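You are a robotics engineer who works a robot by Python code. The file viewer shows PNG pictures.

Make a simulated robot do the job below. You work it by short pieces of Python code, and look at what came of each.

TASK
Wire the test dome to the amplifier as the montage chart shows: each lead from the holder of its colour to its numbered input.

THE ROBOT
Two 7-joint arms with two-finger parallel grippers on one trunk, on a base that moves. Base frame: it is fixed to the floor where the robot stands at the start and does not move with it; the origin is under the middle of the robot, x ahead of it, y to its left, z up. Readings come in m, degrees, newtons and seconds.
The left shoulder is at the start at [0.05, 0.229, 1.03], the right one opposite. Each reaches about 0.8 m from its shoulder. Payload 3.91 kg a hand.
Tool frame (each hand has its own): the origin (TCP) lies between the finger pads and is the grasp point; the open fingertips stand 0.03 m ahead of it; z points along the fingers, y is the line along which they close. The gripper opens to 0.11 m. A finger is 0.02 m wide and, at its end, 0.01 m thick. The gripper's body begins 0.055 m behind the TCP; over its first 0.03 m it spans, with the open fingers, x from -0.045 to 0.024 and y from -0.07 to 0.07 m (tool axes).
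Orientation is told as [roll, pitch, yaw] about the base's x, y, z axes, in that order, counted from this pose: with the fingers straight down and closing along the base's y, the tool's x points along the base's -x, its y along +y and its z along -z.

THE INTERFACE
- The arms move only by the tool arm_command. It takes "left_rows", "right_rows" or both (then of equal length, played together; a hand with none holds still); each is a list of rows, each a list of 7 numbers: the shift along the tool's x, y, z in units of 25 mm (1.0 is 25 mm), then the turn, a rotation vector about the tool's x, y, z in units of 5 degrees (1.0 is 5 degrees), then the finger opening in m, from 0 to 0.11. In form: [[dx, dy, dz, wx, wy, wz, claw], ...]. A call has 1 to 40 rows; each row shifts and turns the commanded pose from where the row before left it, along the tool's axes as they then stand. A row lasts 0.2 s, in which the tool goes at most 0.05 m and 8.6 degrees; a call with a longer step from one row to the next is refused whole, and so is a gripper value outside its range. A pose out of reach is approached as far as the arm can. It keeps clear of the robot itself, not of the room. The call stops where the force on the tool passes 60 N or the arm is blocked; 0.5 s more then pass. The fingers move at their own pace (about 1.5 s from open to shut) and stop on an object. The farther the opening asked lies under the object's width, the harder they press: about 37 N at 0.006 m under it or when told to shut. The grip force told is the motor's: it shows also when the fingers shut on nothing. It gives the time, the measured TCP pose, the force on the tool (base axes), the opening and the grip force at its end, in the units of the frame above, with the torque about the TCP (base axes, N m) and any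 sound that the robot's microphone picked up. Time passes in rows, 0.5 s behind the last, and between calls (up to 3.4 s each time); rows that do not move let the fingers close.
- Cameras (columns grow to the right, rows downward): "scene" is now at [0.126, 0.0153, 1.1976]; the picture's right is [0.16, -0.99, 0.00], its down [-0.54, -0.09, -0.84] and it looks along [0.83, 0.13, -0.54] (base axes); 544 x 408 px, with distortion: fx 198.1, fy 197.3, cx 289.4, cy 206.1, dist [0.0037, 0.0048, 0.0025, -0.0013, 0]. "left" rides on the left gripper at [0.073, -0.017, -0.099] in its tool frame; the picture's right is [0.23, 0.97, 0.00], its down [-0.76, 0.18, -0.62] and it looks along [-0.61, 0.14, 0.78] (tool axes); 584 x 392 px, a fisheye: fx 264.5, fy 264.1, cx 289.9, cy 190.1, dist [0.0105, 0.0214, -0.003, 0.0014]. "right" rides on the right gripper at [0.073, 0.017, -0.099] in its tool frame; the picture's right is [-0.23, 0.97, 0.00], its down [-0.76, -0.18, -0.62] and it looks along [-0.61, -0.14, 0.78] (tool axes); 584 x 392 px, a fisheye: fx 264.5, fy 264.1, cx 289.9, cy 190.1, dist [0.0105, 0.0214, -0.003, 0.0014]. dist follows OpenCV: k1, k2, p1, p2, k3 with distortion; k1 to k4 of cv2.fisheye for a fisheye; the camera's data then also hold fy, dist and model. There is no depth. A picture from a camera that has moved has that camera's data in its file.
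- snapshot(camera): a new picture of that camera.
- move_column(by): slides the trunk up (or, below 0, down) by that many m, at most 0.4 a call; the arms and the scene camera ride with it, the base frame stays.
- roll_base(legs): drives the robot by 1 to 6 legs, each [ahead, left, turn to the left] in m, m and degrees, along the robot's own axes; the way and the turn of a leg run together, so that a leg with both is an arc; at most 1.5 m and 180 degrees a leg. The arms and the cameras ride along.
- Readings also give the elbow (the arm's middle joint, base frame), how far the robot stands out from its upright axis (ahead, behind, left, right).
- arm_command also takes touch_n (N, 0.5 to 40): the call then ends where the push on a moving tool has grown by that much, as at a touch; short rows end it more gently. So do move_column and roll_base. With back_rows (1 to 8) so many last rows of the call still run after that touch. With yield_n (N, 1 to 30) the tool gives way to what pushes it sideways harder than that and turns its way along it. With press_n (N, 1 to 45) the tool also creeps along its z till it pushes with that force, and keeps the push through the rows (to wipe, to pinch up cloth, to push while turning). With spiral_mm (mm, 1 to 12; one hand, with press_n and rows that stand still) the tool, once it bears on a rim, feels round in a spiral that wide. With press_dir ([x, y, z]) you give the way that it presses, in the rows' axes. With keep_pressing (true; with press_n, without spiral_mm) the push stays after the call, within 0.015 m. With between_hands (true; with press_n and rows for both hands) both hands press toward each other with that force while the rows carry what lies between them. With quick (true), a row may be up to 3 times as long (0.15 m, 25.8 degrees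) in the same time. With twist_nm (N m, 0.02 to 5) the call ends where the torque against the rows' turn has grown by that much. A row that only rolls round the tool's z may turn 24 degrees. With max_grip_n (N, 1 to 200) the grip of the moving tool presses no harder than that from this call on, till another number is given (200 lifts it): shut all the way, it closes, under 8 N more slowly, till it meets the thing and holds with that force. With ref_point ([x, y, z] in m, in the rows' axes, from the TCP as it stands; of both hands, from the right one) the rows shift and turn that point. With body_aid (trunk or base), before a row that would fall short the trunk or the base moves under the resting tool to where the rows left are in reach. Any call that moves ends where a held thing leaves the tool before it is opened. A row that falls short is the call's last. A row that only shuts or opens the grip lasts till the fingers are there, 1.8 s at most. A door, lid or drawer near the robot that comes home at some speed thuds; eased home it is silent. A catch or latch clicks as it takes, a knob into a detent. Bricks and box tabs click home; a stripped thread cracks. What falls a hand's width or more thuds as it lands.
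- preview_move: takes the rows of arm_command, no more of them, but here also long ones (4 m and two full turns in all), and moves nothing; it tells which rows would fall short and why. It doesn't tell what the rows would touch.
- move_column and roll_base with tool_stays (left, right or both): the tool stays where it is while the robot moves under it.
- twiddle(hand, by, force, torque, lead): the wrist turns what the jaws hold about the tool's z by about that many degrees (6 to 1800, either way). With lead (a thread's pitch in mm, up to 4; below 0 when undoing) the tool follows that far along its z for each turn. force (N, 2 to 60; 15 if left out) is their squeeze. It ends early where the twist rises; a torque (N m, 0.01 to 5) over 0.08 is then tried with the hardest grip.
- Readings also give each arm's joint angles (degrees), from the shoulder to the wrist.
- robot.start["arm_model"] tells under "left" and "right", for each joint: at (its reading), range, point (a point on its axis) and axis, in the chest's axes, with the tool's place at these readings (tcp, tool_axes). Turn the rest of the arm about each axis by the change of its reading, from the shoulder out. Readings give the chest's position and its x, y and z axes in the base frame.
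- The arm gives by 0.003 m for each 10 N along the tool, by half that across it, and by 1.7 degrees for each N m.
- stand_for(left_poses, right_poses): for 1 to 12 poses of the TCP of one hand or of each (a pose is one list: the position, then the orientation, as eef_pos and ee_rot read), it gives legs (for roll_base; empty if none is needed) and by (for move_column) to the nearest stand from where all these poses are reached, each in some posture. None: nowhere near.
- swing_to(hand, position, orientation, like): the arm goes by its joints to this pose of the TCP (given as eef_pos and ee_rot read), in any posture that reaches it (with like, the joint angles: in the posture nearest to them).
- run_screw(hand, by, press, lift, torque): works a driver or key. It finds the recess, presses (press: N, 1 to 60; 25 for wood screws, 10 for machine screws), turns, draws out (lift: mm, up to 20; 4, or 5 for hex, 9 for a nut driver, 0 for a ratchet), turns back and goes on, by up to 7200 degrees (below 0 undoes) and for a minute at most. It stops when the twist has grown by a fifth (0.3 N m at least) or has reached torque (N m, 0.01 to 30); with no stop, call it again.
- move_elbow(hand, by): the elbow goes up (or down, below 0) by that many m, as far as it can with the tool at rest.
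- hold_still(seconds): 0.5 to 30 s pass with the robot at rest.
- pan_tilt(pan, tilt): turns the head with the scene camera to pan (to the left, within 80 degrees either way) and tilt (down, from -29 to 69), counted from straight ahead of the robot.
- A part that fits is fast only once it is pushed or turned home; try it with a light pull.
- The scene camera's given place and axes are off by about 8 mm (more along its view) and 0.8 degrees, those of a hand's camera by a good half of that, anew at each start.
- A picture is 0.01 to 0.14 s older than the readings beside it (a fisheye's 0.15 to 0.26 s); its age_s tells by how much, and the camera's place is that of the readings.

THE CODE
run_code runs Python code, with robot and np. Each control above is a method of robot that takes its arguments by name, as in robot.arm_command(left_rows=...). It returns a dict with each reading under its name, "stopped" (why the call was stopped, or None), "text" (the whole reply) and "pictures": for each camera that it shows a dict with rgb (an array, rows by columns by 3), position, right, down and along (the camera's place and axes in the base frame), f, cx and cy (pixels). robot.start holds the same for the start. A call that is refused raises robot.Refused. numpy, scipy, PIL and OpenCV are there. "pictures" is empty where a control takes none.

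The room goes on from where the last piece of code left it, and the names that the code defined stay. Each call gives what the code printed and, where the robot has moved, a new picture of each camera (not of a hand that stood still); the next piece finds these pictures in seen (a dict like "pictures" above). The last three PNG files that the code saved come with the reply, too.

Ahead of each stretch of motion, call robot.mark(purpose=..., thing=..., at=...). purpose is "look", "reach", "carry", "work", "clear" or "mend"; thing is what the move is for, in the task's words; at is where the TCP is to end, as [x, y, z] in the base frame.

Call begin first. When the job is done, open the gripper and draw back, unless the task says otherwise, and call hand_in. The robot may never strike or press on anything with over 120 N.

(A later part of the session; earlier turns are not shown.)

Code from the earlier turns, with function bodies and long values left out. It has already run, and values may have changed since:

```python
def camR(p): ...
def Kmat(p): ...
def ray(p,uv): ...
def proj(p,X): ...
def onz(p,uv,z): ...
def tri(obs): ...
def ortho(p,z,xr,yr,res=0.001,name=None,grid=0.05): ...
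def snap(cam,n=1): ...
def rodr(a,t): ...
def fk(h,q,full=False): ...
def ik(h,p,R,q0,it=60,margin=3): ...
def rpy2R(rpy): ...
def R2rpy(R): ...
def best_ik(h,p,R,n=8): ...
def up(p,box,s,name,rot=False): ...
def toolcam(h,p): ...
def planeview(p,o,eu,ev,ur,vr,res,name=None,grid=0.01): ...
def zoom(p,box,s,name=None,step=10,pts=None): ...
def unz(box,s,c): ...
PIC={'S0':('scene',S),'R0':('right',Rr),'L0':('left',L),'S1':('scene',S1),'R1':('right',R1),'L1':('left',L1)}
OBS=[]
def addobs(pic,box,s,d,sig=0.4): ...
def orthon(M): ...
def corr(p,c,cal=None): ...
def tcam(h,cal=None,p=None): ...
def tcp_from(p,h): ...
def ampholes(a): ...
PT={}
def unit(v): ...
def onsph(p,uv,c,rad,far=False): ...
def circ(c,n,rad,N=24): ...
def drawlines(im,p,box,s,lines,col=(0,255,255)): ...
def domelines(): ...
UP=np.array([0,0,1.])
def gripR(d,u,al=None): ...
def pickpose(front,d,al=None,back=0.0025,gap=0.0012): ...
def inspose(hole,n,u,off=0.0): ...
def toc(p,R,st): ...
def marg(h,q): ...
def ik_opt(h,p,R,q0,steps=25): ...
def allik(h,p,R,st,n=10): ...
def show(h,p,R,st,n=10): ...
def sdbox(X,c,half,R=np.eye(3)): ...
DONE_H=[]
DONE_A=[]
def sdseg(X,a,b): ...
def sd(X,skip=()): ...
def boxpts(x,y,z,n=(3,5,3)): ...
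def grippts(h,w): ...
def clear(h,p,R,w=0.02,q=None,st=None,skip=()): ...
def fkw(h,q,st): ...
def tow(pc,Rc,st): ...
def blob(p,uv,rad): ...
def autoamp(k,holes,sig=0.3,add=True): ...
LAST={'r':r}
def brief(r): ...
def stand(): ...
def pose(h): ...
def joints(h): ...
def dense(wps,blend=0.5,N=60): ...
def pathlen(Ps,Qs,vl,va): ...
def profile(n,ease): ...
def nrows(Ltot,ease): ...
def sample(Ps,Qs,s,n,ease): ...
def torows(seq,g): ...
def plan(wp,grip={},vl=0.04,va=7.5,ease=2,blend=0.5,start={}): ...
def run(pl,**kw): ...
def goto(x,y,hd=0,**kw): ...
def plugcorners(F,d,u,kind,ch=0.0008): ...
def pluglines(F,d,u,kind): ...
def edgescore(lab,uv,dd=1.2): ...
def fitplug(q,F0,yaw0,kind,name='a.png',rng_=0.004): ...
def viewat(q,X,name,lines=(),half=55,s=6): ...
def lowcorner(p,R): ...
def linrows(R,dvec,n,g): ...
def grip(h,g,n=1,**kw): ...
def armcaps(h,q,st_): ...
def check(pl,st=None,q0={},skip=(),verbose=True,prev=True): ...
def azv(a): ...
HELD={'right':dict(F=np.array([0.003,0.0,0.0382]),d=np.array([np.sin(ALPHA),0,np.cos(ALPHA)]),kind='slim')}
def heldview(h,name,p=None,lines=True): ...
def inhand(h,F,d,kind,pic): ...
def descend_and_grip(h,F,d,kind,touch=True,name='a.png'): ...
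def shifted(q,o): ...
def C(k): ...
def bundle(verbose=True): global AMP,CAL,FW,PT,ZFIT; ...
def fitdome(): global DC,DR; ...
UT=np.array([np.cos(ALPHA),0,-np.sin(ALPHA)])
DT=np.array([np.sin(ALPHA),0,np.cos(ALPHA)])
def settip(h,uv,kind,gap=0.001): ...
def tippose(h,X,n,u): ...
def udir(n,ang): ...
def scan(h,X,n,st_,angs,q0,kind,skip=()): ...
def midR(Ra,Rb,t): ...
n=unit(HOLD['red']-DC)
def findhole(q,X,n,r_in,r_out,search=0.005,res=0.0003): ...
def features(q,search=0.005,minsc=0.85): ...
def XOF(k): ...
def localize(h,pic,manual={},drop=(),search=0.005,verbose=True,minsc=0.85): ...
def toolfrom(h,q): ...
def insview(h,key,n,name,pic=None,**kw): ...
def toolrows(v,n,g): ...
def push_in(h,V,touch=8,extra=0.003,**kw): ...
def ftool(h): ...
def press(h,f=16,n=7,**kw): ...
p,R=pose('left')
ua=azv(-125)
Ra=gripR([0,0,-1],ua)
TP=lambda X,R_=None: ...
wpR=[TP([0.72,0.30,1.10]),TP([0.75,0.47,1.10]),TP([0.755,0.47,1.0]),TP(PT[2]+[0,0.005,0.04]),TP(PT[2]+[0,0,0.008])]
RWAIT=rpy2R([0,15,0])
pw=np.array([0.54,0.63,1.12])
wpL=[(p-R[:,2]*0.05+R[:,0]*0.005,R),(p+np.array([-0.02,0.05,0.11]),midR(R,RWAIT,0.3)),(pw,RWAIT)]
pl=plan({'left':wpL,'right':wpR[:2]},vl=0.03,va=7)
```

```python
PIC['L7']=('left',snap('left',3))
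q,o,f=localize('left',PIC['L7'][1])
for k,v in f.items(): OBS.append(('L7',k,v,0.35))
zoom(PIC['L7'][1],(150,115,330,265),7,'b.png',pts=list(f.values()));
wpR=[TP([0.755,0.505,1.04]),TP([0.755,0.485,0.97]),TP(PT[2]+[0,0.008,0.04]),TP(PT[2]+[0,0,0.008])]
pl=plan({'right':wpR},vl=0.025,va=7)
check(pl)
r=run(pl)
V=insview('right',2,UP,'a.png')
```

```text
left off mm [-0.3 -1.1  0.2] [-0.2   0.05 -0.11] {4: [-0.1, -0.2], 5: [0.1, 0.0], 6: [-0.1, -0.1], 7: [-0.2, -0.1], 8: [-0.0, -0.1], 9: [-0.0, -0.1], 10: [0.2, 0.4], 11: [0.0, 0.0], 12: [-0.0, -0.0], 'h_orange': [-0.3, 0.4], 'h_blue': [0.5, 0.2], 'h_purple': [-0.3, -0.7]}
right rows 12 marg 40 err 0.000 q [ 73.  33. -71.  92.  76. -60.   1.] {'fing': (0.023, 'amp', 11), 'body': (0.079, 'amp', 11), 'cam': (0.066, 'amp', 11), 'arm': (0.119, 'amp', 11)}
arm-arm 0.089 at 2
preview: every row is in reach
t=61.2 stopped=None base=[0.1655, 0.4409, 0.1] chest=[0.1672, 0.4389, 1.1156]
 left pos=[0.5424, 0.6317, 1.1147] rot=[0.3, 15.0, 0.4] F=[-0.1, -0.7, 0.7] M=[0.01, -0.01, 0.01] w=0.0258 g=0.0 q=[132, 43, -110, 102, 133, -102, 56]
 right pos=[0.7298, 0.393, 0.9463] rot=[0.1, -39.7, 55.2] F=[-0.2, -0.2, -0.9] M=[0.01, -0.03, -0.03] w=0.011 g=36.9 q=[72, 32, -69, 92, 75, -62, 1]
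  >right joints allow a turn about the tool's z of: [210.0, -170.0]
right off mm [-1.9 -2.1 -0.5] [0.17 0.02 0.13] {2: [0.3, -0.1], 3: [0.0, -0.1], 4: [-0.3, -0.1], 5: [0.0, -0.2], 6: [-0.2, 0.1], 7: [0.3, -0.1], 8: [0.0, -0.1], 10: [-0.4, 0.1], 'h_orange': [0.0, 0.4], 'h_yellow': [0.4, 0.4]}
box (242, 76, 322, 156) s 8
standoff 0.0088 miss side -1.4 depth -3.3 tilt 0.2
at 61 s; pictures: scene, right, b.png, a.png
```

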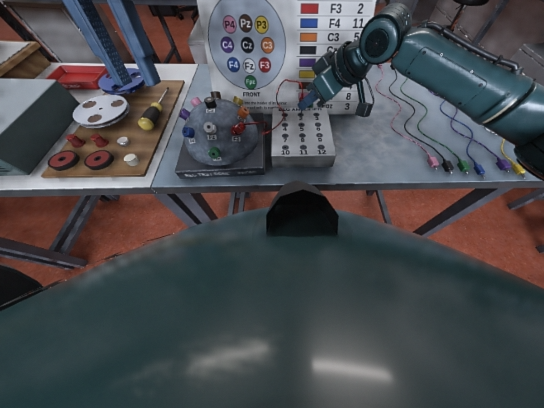

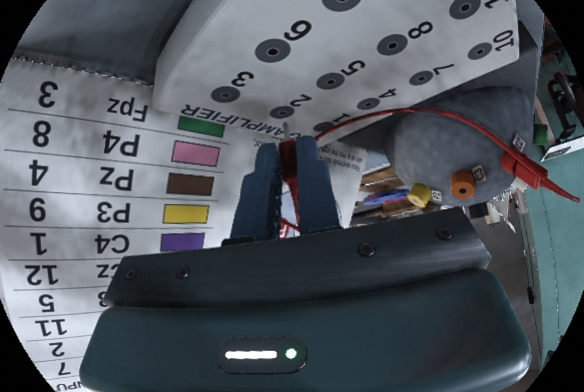

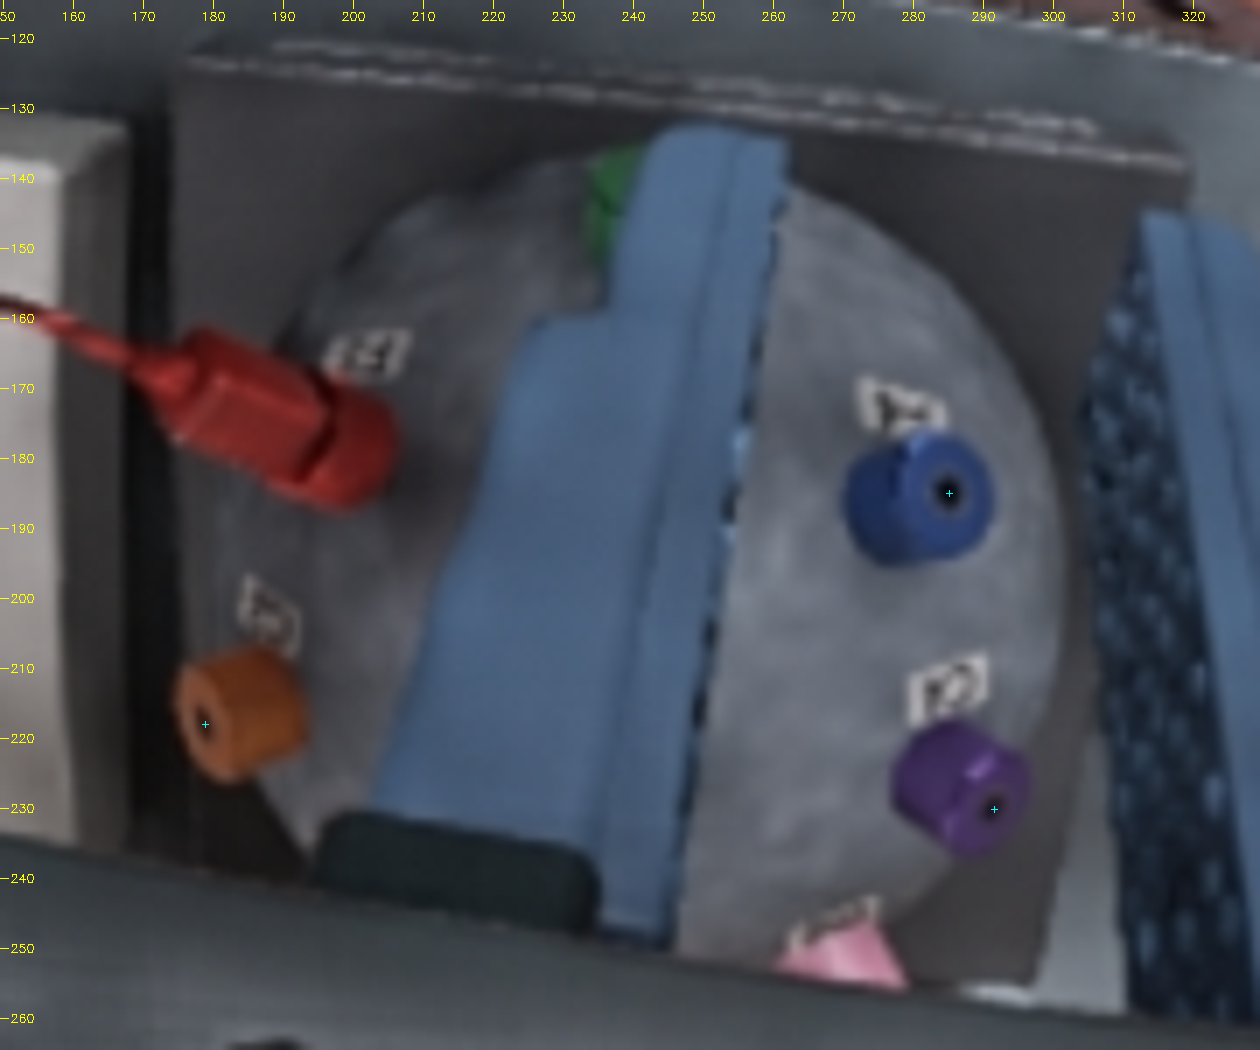

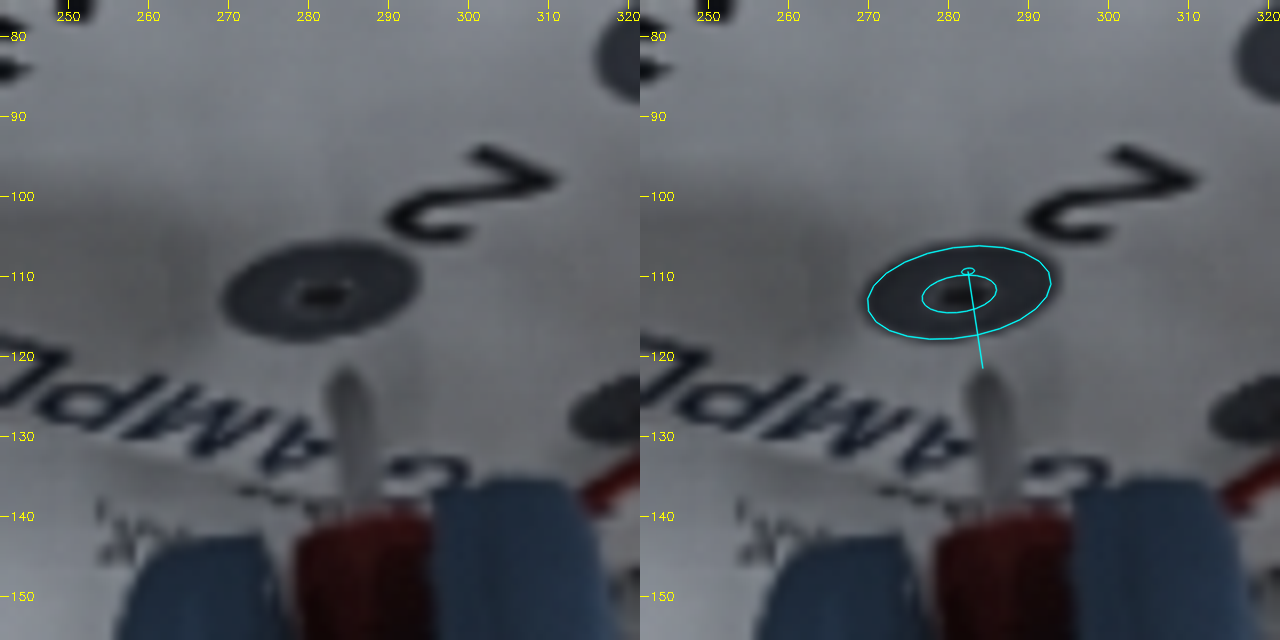

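```python
PIC['R9']=('right',V['pic'])
for k,v in V['f'].items(): OBS.append(('R9',k,v,0.4))
def cross(h,V,cams=('scene','left'),names=('b.png','c.png'),half=20,s=16):
    for c,nm in zip(cams,names):
        q,_,_=localize(c,snap(c,3)); viewat(q,V['T'],nm,pluglines(V['p']+V['R']@HELD[h]['F'],V['R']@DT,V['R']@UT,HELD[h]['kind']),half=half,s=s)
cross('right',V)
print(V['p'],pose('right')[0],LAST['r']['right_eef_pos'],wpR[-1][0])
```

```text
scene off mm [ 0.  -0.1 -0.1] [-0.02  0.03 -0.03] {1: [-0.1, -0.0], 2: [-0.1, 0.0], 3: [0.1, -0.0], 4: [0.2, 0.2], 5: [0.1, -0.1], 6: [-0.1, -0.0], 7: [-0.1, -0.1], 8: [0.1, 0.1], 9: [-0.0, 0.2], 10: [0.0, 0.0], 11: [-0.1, -0.0], 12: [-0.0, -0.2], 'h_green': [0.2, -0.1], 'h_orange': [-0.2, -0.0], 'h_white': [-0.0, 0.0]}
box (281, 92, 321, 132) s 16
left off mm [ 0.  -1.1  0.2] [-0.22 -0.02  0.04] {2: [0.3, -0.1], 4: [0.1, 0.1], 5: [-0.2, 0.0], 6: [-0.0, -0.0], 7: [0.0, 0.2], 8: [-0.1, -0.1], 9: [0.0, 0.0], 11: [0.0, 0.1], 12: [-0.1, 0.1], 'h_orange': [-0.5, 0.1], 'h_blue': [0.3, 0.3], 'h_purple': [-0.1, -0.9]}
box (94, 203, 134, 243) s 16
[0.728  0.3902 0.9476] [0.73   0.392  0.9478] [0.7298, 0.393, 0.9463] [0.7305 0.3923 0.9468]
at 61 s; pictures: b.png, c.png
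```

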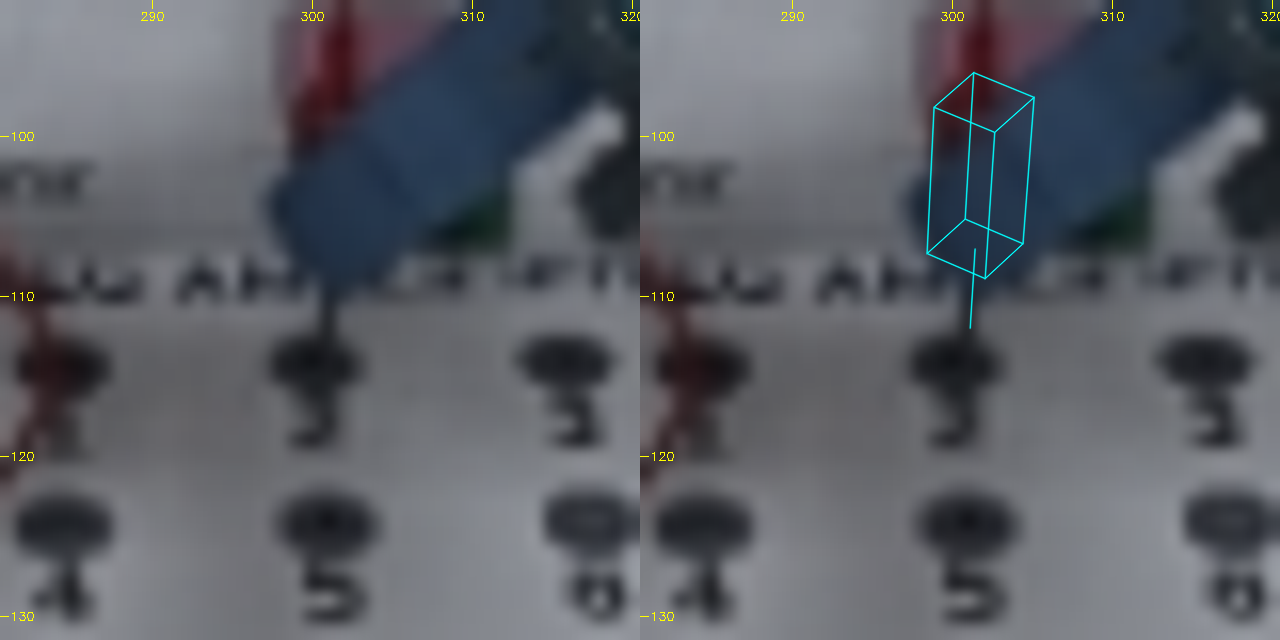

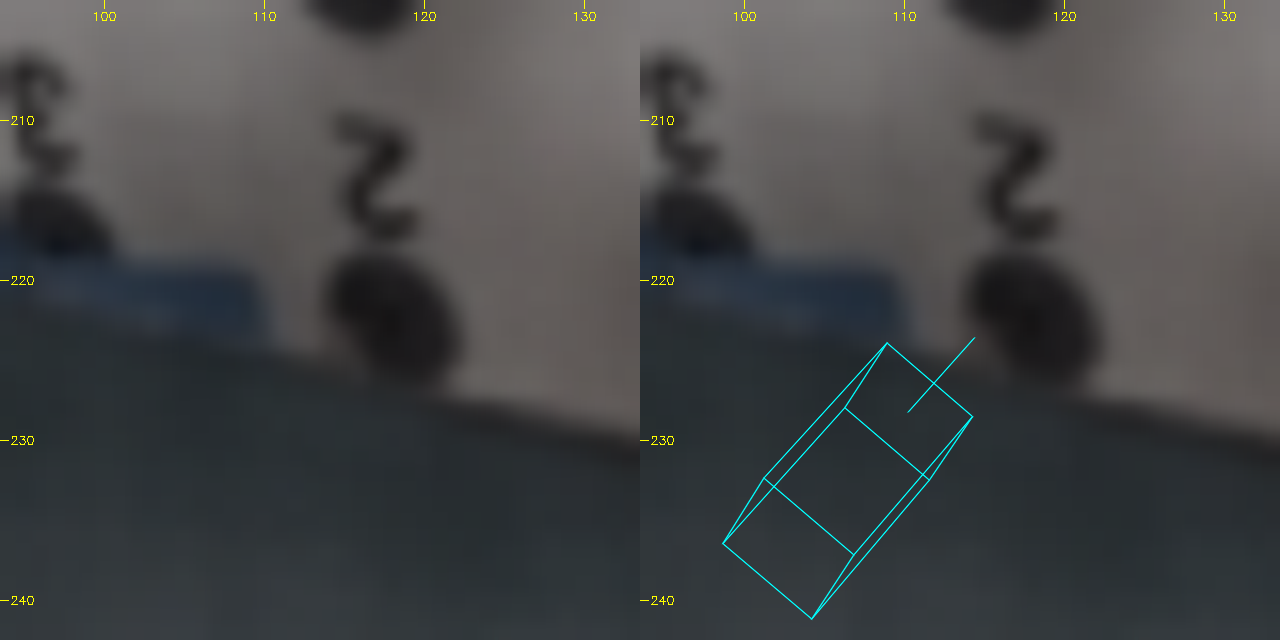

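```python
V['miss']*=0.9
robot.mark(purpose="work",thing="red lead's plug into input 2",at=TP(PT[2]-[0,0,0.014])[0].round(3).tolist())
r=push_in('right',V,touch=6); ftool('right')
V2=insview('right',2,UP,'a.png',drop=[2])
```

```text
t=64.3 stopped=stopped in row 13 (right hand): the force on the tool changed by as much as was asked; the commanded pose now lies on the row's line, as far along as the tool got base=[0.1655, 0.4409, -0.0] chest=[0.167, 0.4387, 1.1156]
 left pos=[0.5425, 0.6334, 1.1156] rot=[0.3, 15.0, 0.4] F=[0.9, 0.8, 0.6] M=[0.0, -0.02, 0.02] w=0.0258 g=0.0 q=[132, 43, -110, 102, 133, -102, 56]
 right pos=[0.7315, 0.3951, 0.9308] rot=[0.1, -39.5, 55.2] F=[-1.7, -3.3, 0.4] M=[-0.09, 0.11, 0.02] w=0.011 g=37.1 q=[70, 32, -69, 91, 74, -61, 0]
  >right joints allow a turn about the tool's z of: [210.0, -170.0]
  >stopped in row 13 (right hand): the force on the tool changed by as much as was asked; the commanded pose now lies on the row's line, as far along as the tool got
force along pin 0.4 side -0.5 depth 3.7
right off mm [-1.5 -3.4 -0.7] [-0.05  0.07 -0.04] {1: [-0.3, 0.0], 3: [-0.3, 0.0], 4: [0.1, -0.0], 5: [0.3, -0.1], 6: [-0.2, -0.0], 7: [0.5, -0.1], 8: [0.4, -0.2], 10: [-0.1, 0.1], 11: [-0.3, 0.2]}
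box (245, 87, 325, 167) s 8
standoff -0.0076 miss side -0.2 depth -1.8 tilt 0.6
at 64 s; pictures: scene, right, a.png
```

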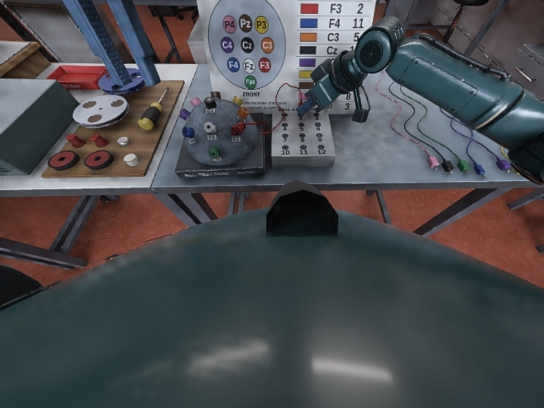

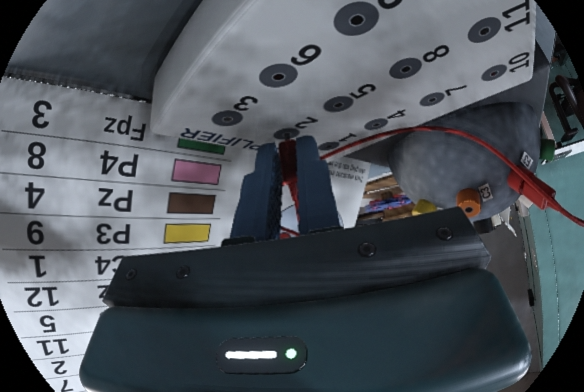

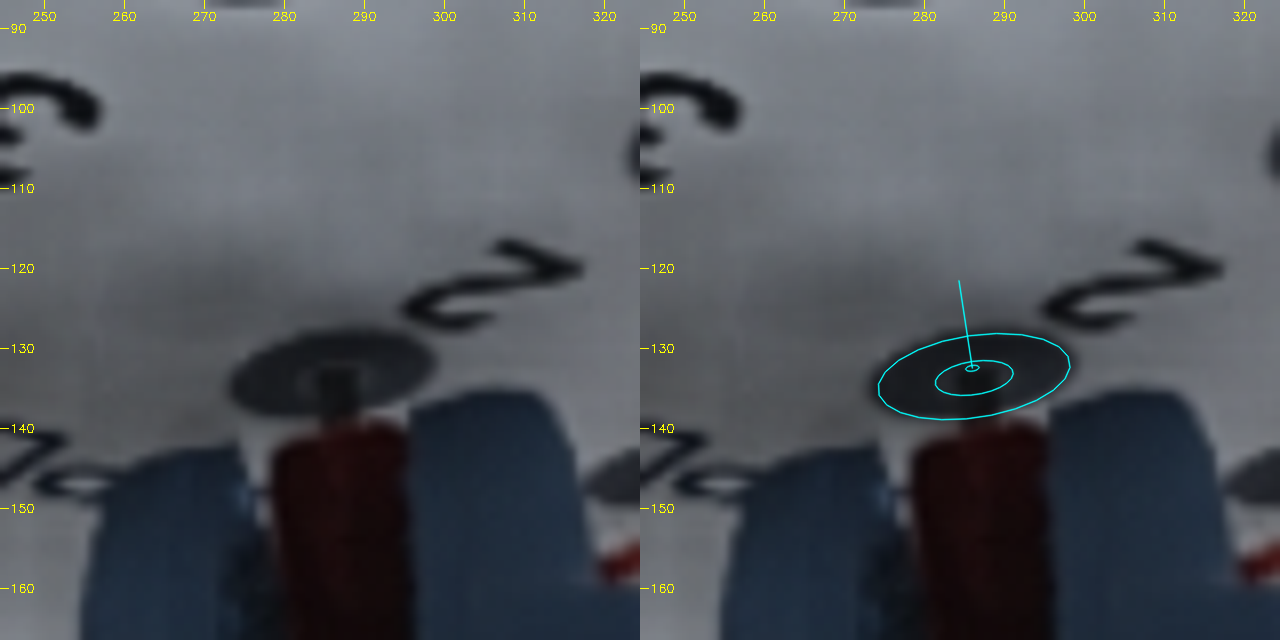

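```python
def press(h,f=16,n=7,relief=True,**kw):
    r=LAST['r']; R=rpy2R(r[h+'_ee_rot']); ft=R.T@np.array(r[h+'_contact_force']); d=HELD[h]['d']; lat=ft-d*(ft@d)
    sh=lat*0.00018 if (relief and np.linalg.norm(lat)>2) else np.zeros(3)
    r=brief(robot.arm_command(**{h+'_rows':toolrows(sh,1,0.0)+[[0,0,0,0,0,0,0.0]]*(n-1)},press_n=f,press_dir=d.tolist(),**kw)); ftool(h); return r
r=press('right')
V2=insview('right',2,UP,'a.png',drop=[2])
```

```text
t=65.8 stopped=None base=[0.1655, 0.4409, 0.1] chest=[0.1662, 0.4389, 1.1161]
 left pos=[0.5406, 0.6329, 1.1157] rot=[0.4, 14.9, 0.3] F=[0.3, -0.9, 0.5] M=[0.03, 0.03, 0.01] w=0.0258 g=0.1 q=[132, 43, -110, 102, 133, -102, 56]
 right pos=[0.7319, 0.3934, 0.9269] rot=[0.1, -40.7, 55.1] F=[-2.7, -3.9, 14.8] M=[0.06, -0.06, 0.05] w=0.011 g=36.9 q=[69, 32, -69, 92, 73, -59, -1]
  >right joints allow a turn about the tool's z of: [210.0, -170.0]
  >heard: snap
force along pin 14.9 side 0.0 depth 4.6
right off mm [-1.8 -3.8 -0.2] [-0.03  0.07  0.02] {1: [-0.1, -0.1], 3: [-0.4, 0.1], 4: [-0.3, 0.0], 5: [0.5, -0.1], 6: [0.0, 0.0], 7: [0.6, -0.1], 8: [0.4, -0.1], 9: [-0.3, -0.2], 10: [-0.1, 0.1], 11: [-0.2, 0.3]}
box (245, 91, 325, 171) s 8
standoff -0.0133 miss side -0.2 depth -1.8 tilt 0.8
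at 66 s; pictures: scene, right, a.png
```

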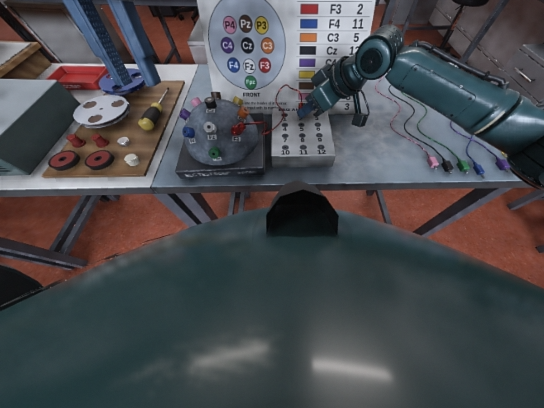

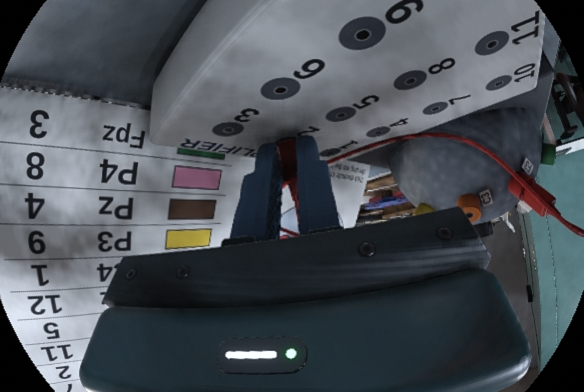

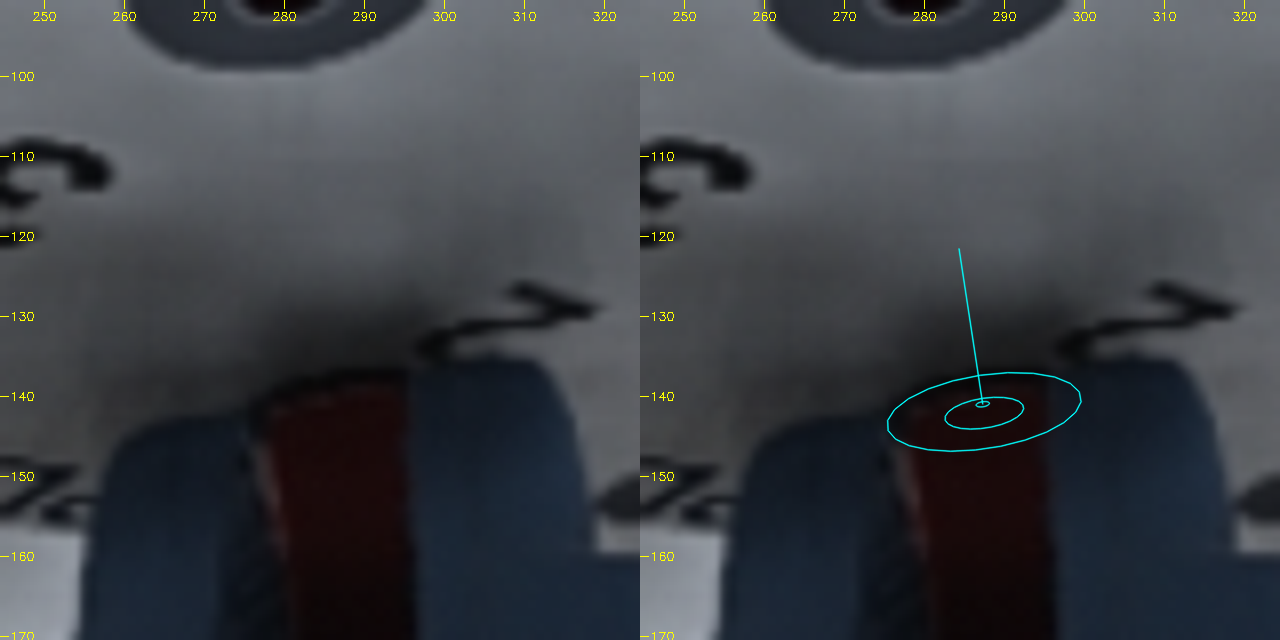

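```python
DONE_A.append(2)
Rfar=pickpose([1.09,0,0],[1,0,0])[1]
# next: purple, far plug (1.085,-0.064), near (0.604,-0.084)
STP=[0.30,0.0,0,1.12]
pfar=pickpose([1.097,-0.064],[1,0,0])[0]
st_=stand(); pc,Rc=tow(*toc(pfar+np.array([-0.04,0,0.12]),Rfar,STP),st_); print(pc)
print(clear('right',pc,Rc,0.025))
```

```text
[0.8912 0.3742 0.9942]
{'fing': (-0.003, 'chart'), 'body': (0.043, 'chart'), 'cam': (0.064, 'chart'), 'arm': (0.091, 'chart')}
at 66 s; pictures: none, as the robot has not moved
```

```python
robot.mark(purpose="clear",thing="red lead's plug",at=[0.82,0.2,1.1])
r=grip('right',0.025)
p,R=pose('right'); pe=np.array([0.82,0.22,1.10])
pl=plan({'right':[(p-R[:,2]*0.06,R),(np.array([0.72,0.27,1.07]),midR(R,Rfar,0.3)),(pe,Rfar)]},vl=0.035,va=8)
check(pl)
r=run(pl)
PIC['L8']=('left',snap('left',3));PIC['S8']=('scene',snap('scene',3))
up(PIC['L8'][1],(60,110,240,260),6,'a.png',True); up(PIC['S8'][1],(170,60,350,185),7,'b.png')
```

```text
t=67.2 stopped=None base=[0.1655, 0.4409, 0.1] chest=[0.1672, 0.4385, 1.1148]
 left pos=[0.5419, 0.6326, 1.1157] rot=[0.2, 14.9, 0.5] F=[0.2, -0.8, -0.5] M=[0.01, 0.01, 0.02] w=0.0258 g=0.0 q=[132, 43, -110, 102, 133, -102, 56]
 right pos=[0.732, 0.3932, 0.927] rot=[0.2, -40.7, 55.1] F=[1.3, -0.1, -0.1] M=[0.01, 0.0, -0.02] w=0.0248 g=0.0 q=[69, 32, -69, 92, 73, -59, 0]
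  >right joints allow a turn about the tool's z of: [210.0, -170.0]
right rows 22 marg 36 err 0.000 q [ 102.   41.  -88.   87.   61.  -66. -129.] {'fing': (0.005, 'a2', 0), 'body': (0.066, 'amp', 0), 'cam': (0.056, 'amp', 0), 'arm': (0.106, 'amp', 0)}
arm-arm 0.220 at 1
preview: every row is in reach
t=72.0 stopped=None base=[0.1655, 0.4409, 0.1] chest=[0.1682, 0.44, 1.1196]
 left pos=[0.5419, 0.6327, 1.1155] rot=[0.2, 14.9, 0.5] F=[-0.4, 0.4, -0.5] M=[-0.02, -0.04, 0.0] w=0.0258 g=0.0 q=[131, 43, -110, 102, 133, -102, 56]
 right pos=[0.8193, 0.2245, 1.0915] rot=[1.3, 49.3, -179.0] F=[0.4, -0.6, -0.2] M=[0.02, -0.01, -0.03] w=0.0248 g=0.1 q=[96, 40, -81, 87, 57, -70, -130]
  >right joints allow a turn about the tool's z of: [360.0, -50.0]
at 72 s; pictures: scene, right, a.png, b.png
```

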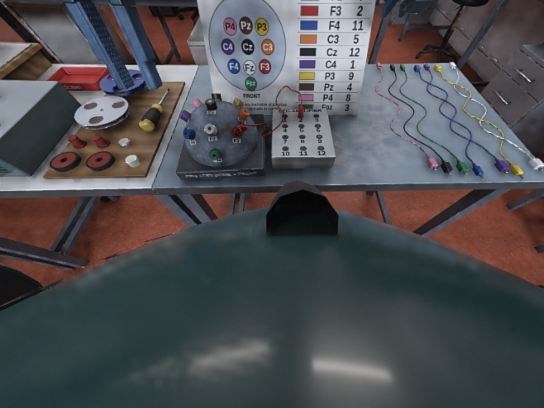

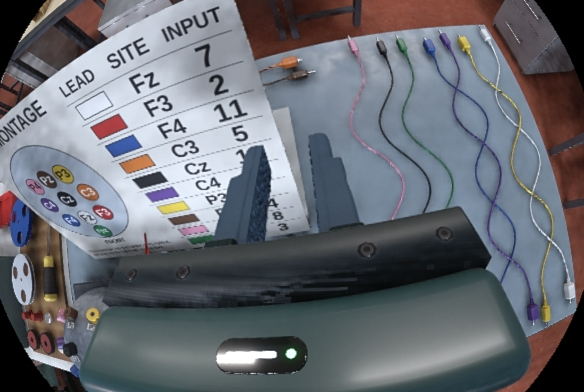

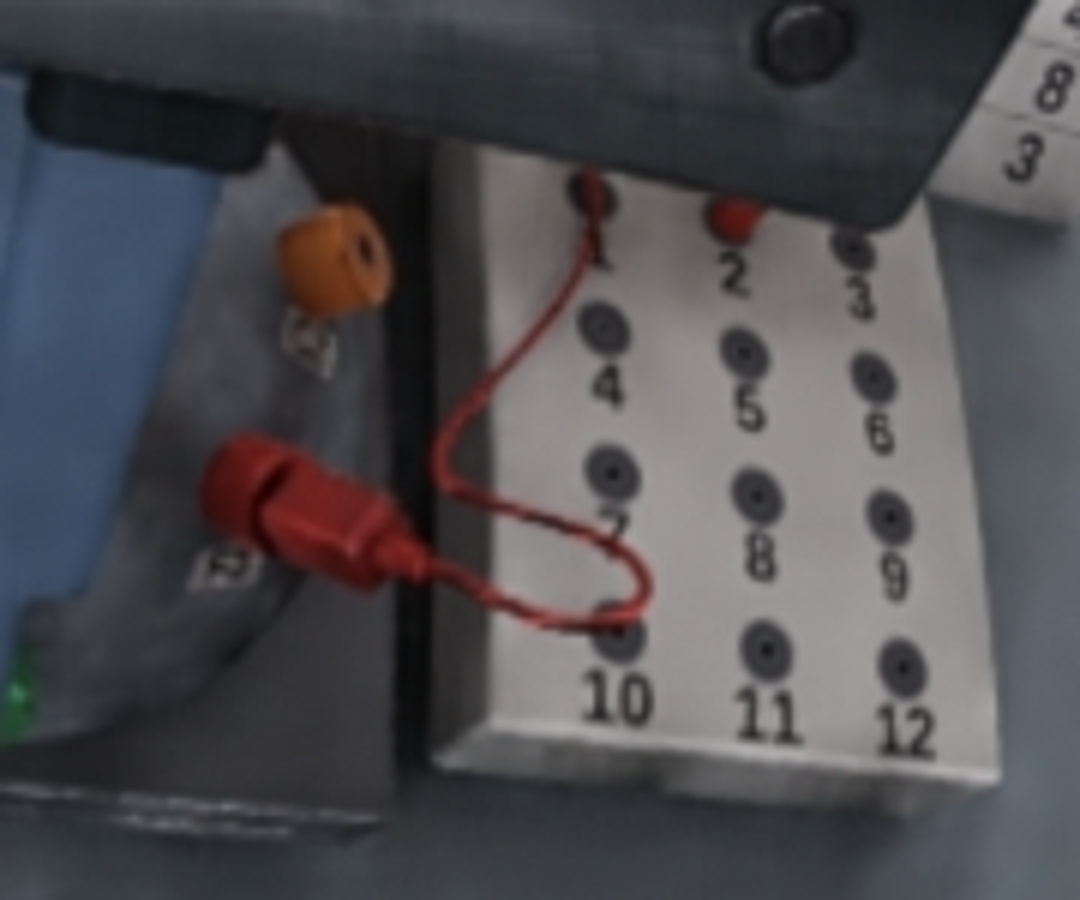

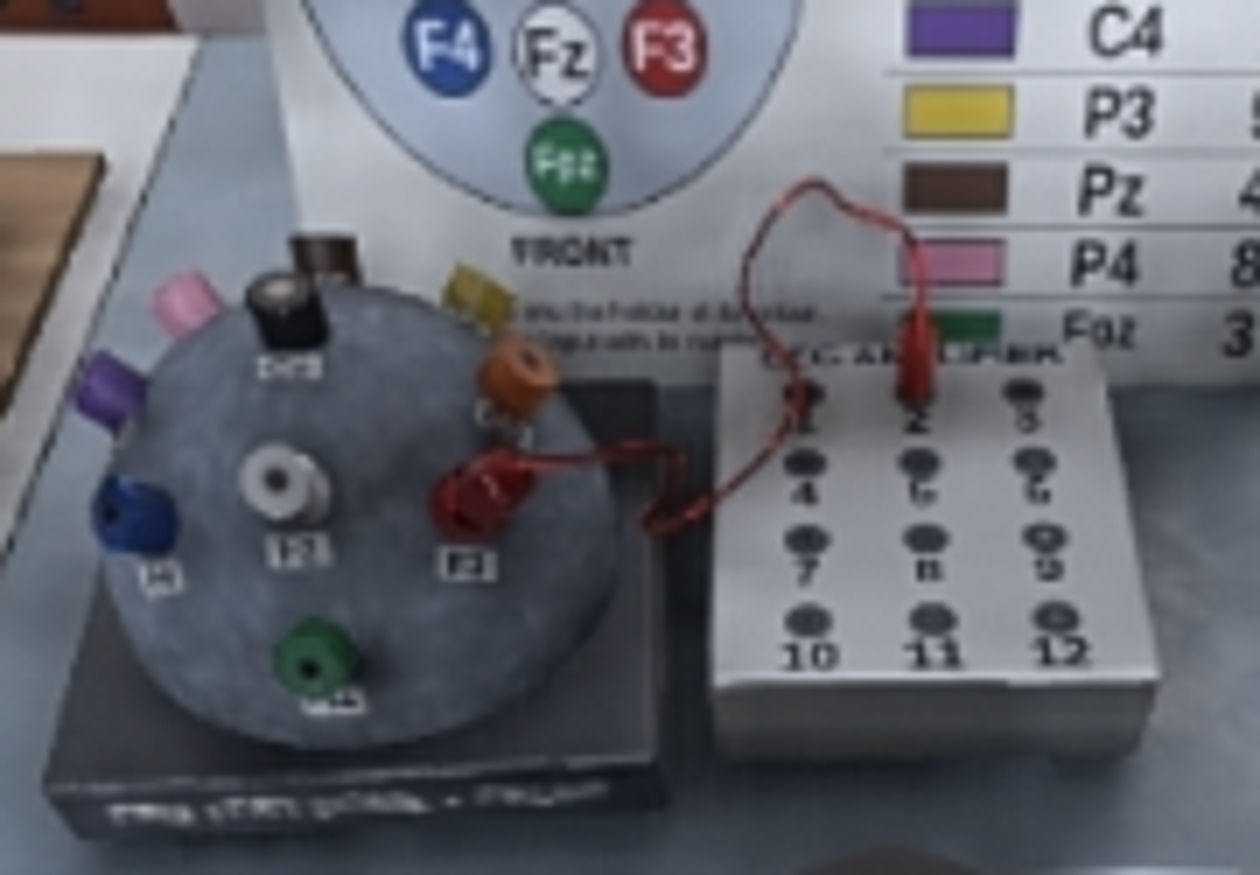

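```python
PIC['R10']=('right',snap('right',4))
up(PIC['R10'][1],(420,60,570,300),6,'a.png')
for k,h in (('L8','left'),('S8','scene')):
    q,o,f=localize(h,PIC[k][1],drop=[1,10])
    for kk,v in f.items(): OBS.append((k,kk,v,0.35))
OBS=[o for o in OBS if not (o[0]=='L8' and o[1] in ('h_blue','h_purple'))]
for c in ('blue','purple'): PT.pop('h_'+c,None)
BLUE_OBS=[o for o in OBS if o[1] in ('h_blue','h_purple')]; print(BLUE_OBS)
OBS=[o for o in OBS if o[1] not in ('h_blue','h_purple')]
bundle(); fitdome()
```

```text
left off mm [ 0.3 -1.9 -1. ] [-0.08  0.02 -0.01] {4: [-0.0, 0.0], 5: [0.2, -0.1], 6: [0.1, -0.0], 7: [-0.0, 0.0], 8: [0.1, 0.0], 9: [0.1, -0.0], 11: [0.0, 0.1], 12: [0.0, 0.0], 'h_orange': [-0.4, 0.1], 'h_blue': [0.2, 0.1], 'h_purple': [-0.4, -0.5]}
scene off mm [ 0.  -0.1 -0.1] [-0.02  0.03 -0.04] {3: [0.1, -0.0], 4: [0.2, 0.3], 5: [0.1, 0.1], 6: [-0.1, 0.1], 7: [-0.0, -0.0], 8: [-0.0, -0.1], 9: [-0.1, -0.2], 11: [-0.1, -0.0], 12: [0.0, 0.0], 'h_green': [0.1, -0.2], 'h_orange': [0.0, 0.0], 'h_white': [-0.1, 0.1]}
[('L7', 'h_blue', array([285.0467, 184.909 ]), 0.35), ('L7', 'h_purple', array([291.4342, 230.0091]), 0.35)]
S1 40 rms 0.18 off [-0.   0.1 -0.3] [0.01 0.02 0.03] []
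R1 31 rms 0.20 off [-0.1  1.   0. ] [0.1  0.01 0.05] []
L1 21 rms 0.20 off [ 0.3  0.5 -0.4] [0.15 0.02 0.01] []
R0 18 rms 0.20 off [ 0.2  0.  -0.5] [-0.13  0.05 -0.05] []
L0 13 rms 0.20 off [ 0.2 -0.4  0.1] [-0.05 -0.05 -0.07] []
S0 12 rms 0.22 off [-0.2 -0.1 -0.1] [-0.03  0.03  0.02] []
R2 11 rms 0.09 off [-0.2  0.   0.1] [-0.02  0.01  0.02] []
S2 26 rms 0.13 off [ 0.1 -0.   0. ] [-0.01 -0.02 -0.02] []
L2 20 rms 0.16 off [0.6 0.2 0.7] [-0.08 -0.1  -0.04] []
L3 18 rms 0.13 off [-0.2 -0.2  1.1] [ 0.02  0.   -0.  ] []
S3 12 rms 0.10 off [0.3 0.  0. ] [-0.01 -0.03 -0.03] []
L5 14 rms 0.10 off [0.3 1.6 0.9] [ 0.   -0.09  0.12] []
S5 12 rms 0.07 off [0.1 0.  0.1] [-0.   -0.03  0.01] []
R8 14 rms 0.11 off [-0.3 -0.2 -0.1] [-0.06  0.01  0.03] []
L7 10 rms 0.13 off [-0.1 -0.4  0.4] [-0.1   0.02 -0.1 ] []
R9 10 rms 0.16 off [-1.2 -1.  -0.3] [0.02 0.04 0.07] []
L8 9 rms 0.11 off [ 0.2 -0.7 -0.2] [-0.02 -0.01  0.  ] []
S8 12 rms 0.10 off [-0.   0.  -0.1] [-0.01  0.03 -0.01] []
[[-0.0, -0.2], [-0.1, 0.2], [-0.6, 0.4], [-0.1, -0.0], [1.0, 0.3], [0.8, 0.9], [-0.2, -0.6], [-0.6, 0.0], [-1.6, 1.0], [0.5, -0.6], [1.1, -0.0], [1.8, 0.1], [-0.7, 0.3], [-1.0, -1.6]]
scene [-0.1746  3.5451 13.6892] [-0.4229  0.0718 -0.3815]
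right [ 1.2549  0.4529 -3.4094] [ 0.4242  0.1533 -0.334 ]
left [ 2.4205 -3.1238  4.7694] [-0.2911 -0.0125  0.631 ]
amp [0.684  0.4096 0.8929 0.0301 0.04   0.0421] table 0.8495537198636611 fw 0.009413488975360908
{'h_black': [0.6641, 0.6052, 0.9822], 'h_green': [0.5712, 0.5983, 0.9226], 'h_orange': [0.6693, 0.5371, 0.9571], 'h_red': [0.6147, 0.5474, 0.9494], 'h_white': [0.6045, 0.6008, 0.9635], 'h_yellow': [0.7197, 0.5581, 0.9527]}
[0.6639 0.604  0.88   0.1023] [-0.0001 -0.0001 -0.     -0.0001  0.0003  0.0002 -0.0002  0.0002  0.     -0.0005]
at 72 s; pictures: a.png
```

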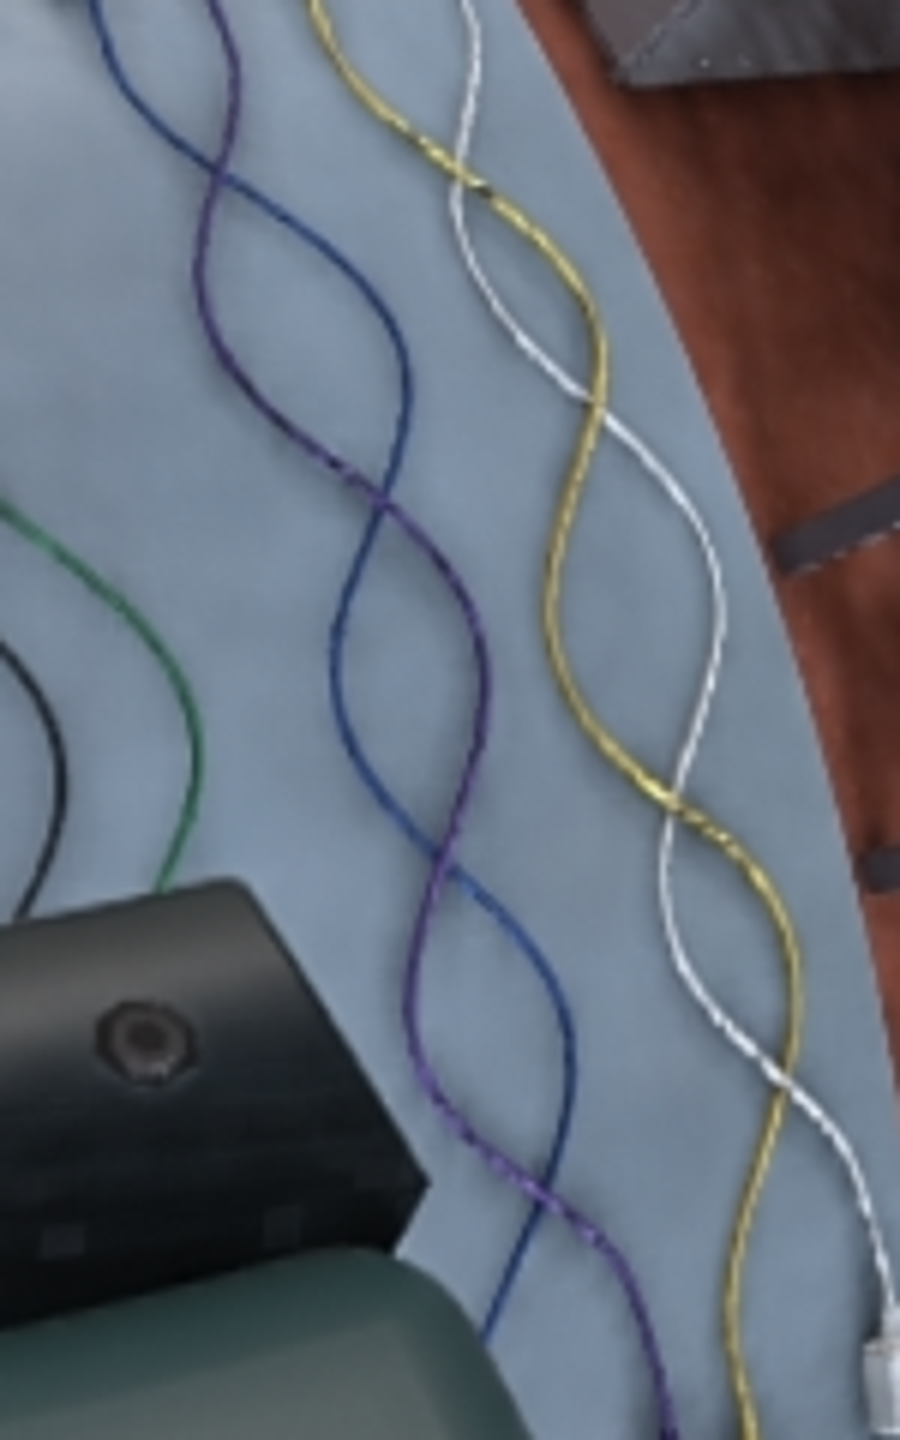

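```python
def yawof(d): return np.degrees(np.arctan2(d[1],d[0]))
Ff,df=fitplug(C('R3'),PT['f_purple']+[0.012,0,0],3,'slim',None)
pg,Rg=pickpose(Ff,df)
robot.mark(purpose="reach",thing="purple lead's slim plug",at=pg.round(3).tolist())
r=goto(0.30,0.01,0)
pl=plan({'right':[(pg+np.array([-0.03,-0.02,0.09]),Rg),(pg+np.array([-0.003,0,0.028]),Rg)]},grip={'right':0.024},vl=0.035)
check(pl); r=run(pl)
pic=snap('right',2); Ff,df=fitplug(corr(pic,'right'),Ff,yawof(df),'slim')
```

```text
plug front [ 1.0962 -0.0593  0.8555] yaw 3.0 score 24.2 shift mm [-0.5  2.9]
t=76.5 stopped=None base=[0.3003, -0.0011, 0.4] chest=[0.3011, -0.0002, 1.1196]
 left pos=[0.6736, 0.1971, 1.1147] rot=[0.3, 14.9, 1.0] F=[-0.6, 0.0, -0.4] M=[0.01, 0.0, 0.02] w=0.0258 g=0.1 q=[131, 43, -110, 102, 133, -102, 56]
 right pos=[0.9569, -0.2088, 1.0921] rot=[1.1, 49.3, -178.7] F=[0.9, 0.0, -0.5] M=[-0.01, -0.04, -0.01] w=0.0248 g=0.0 q=[96, 40, -81, 87, 57, -70, -130]
right rows 10 marg 26 err 0.000 q [  80.    3.  -89.   36.   48.  -43. -131.] {'fing': (0.029, 'table', 9), 'body': (0.057, 'table', 9), 'cam': (0.156, 'table', 9), 'arm': (0.103, 'table', 9)}
arm-arm 0.236 at 5
preview: every row is in reach
t=78.9 stopped=None base=[0.3004, -0.0013, 0.4] chest=[0.3012, -0.0007, 1.1196]
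 left pos=[0.6742, 0.1959, 1.115] rot=[0.4, 14.9, 1.0] F=[-0.8, -0.2, -0.5] M=[0.0, 0.01, 0.0] w=0.0258 g=0.1 q=[131, 43, -110, 102, 132, -102, 56]
 right pos=[1.0619, -0.0594, 0.9084] rot=[0.3, 50.0, -176.9] F=[0.2, 0.2, -0.9] M=[0.01, -0.01, -0.04] w=0.0248 g=0.0 q=[80, 2, -86, 35, 46, -44, -132]
  >right joints allow a turn about the tool's z of: [340.0, -40.0]
plug front [ 1.0983 -0.0613  0.8555] yaw 2.6 score 22.1 shift mm [ 2.2 -2. ]
box (246, 111, 356, 221) s 6
at 79 s; pictures: scene, right, left, a.png
```

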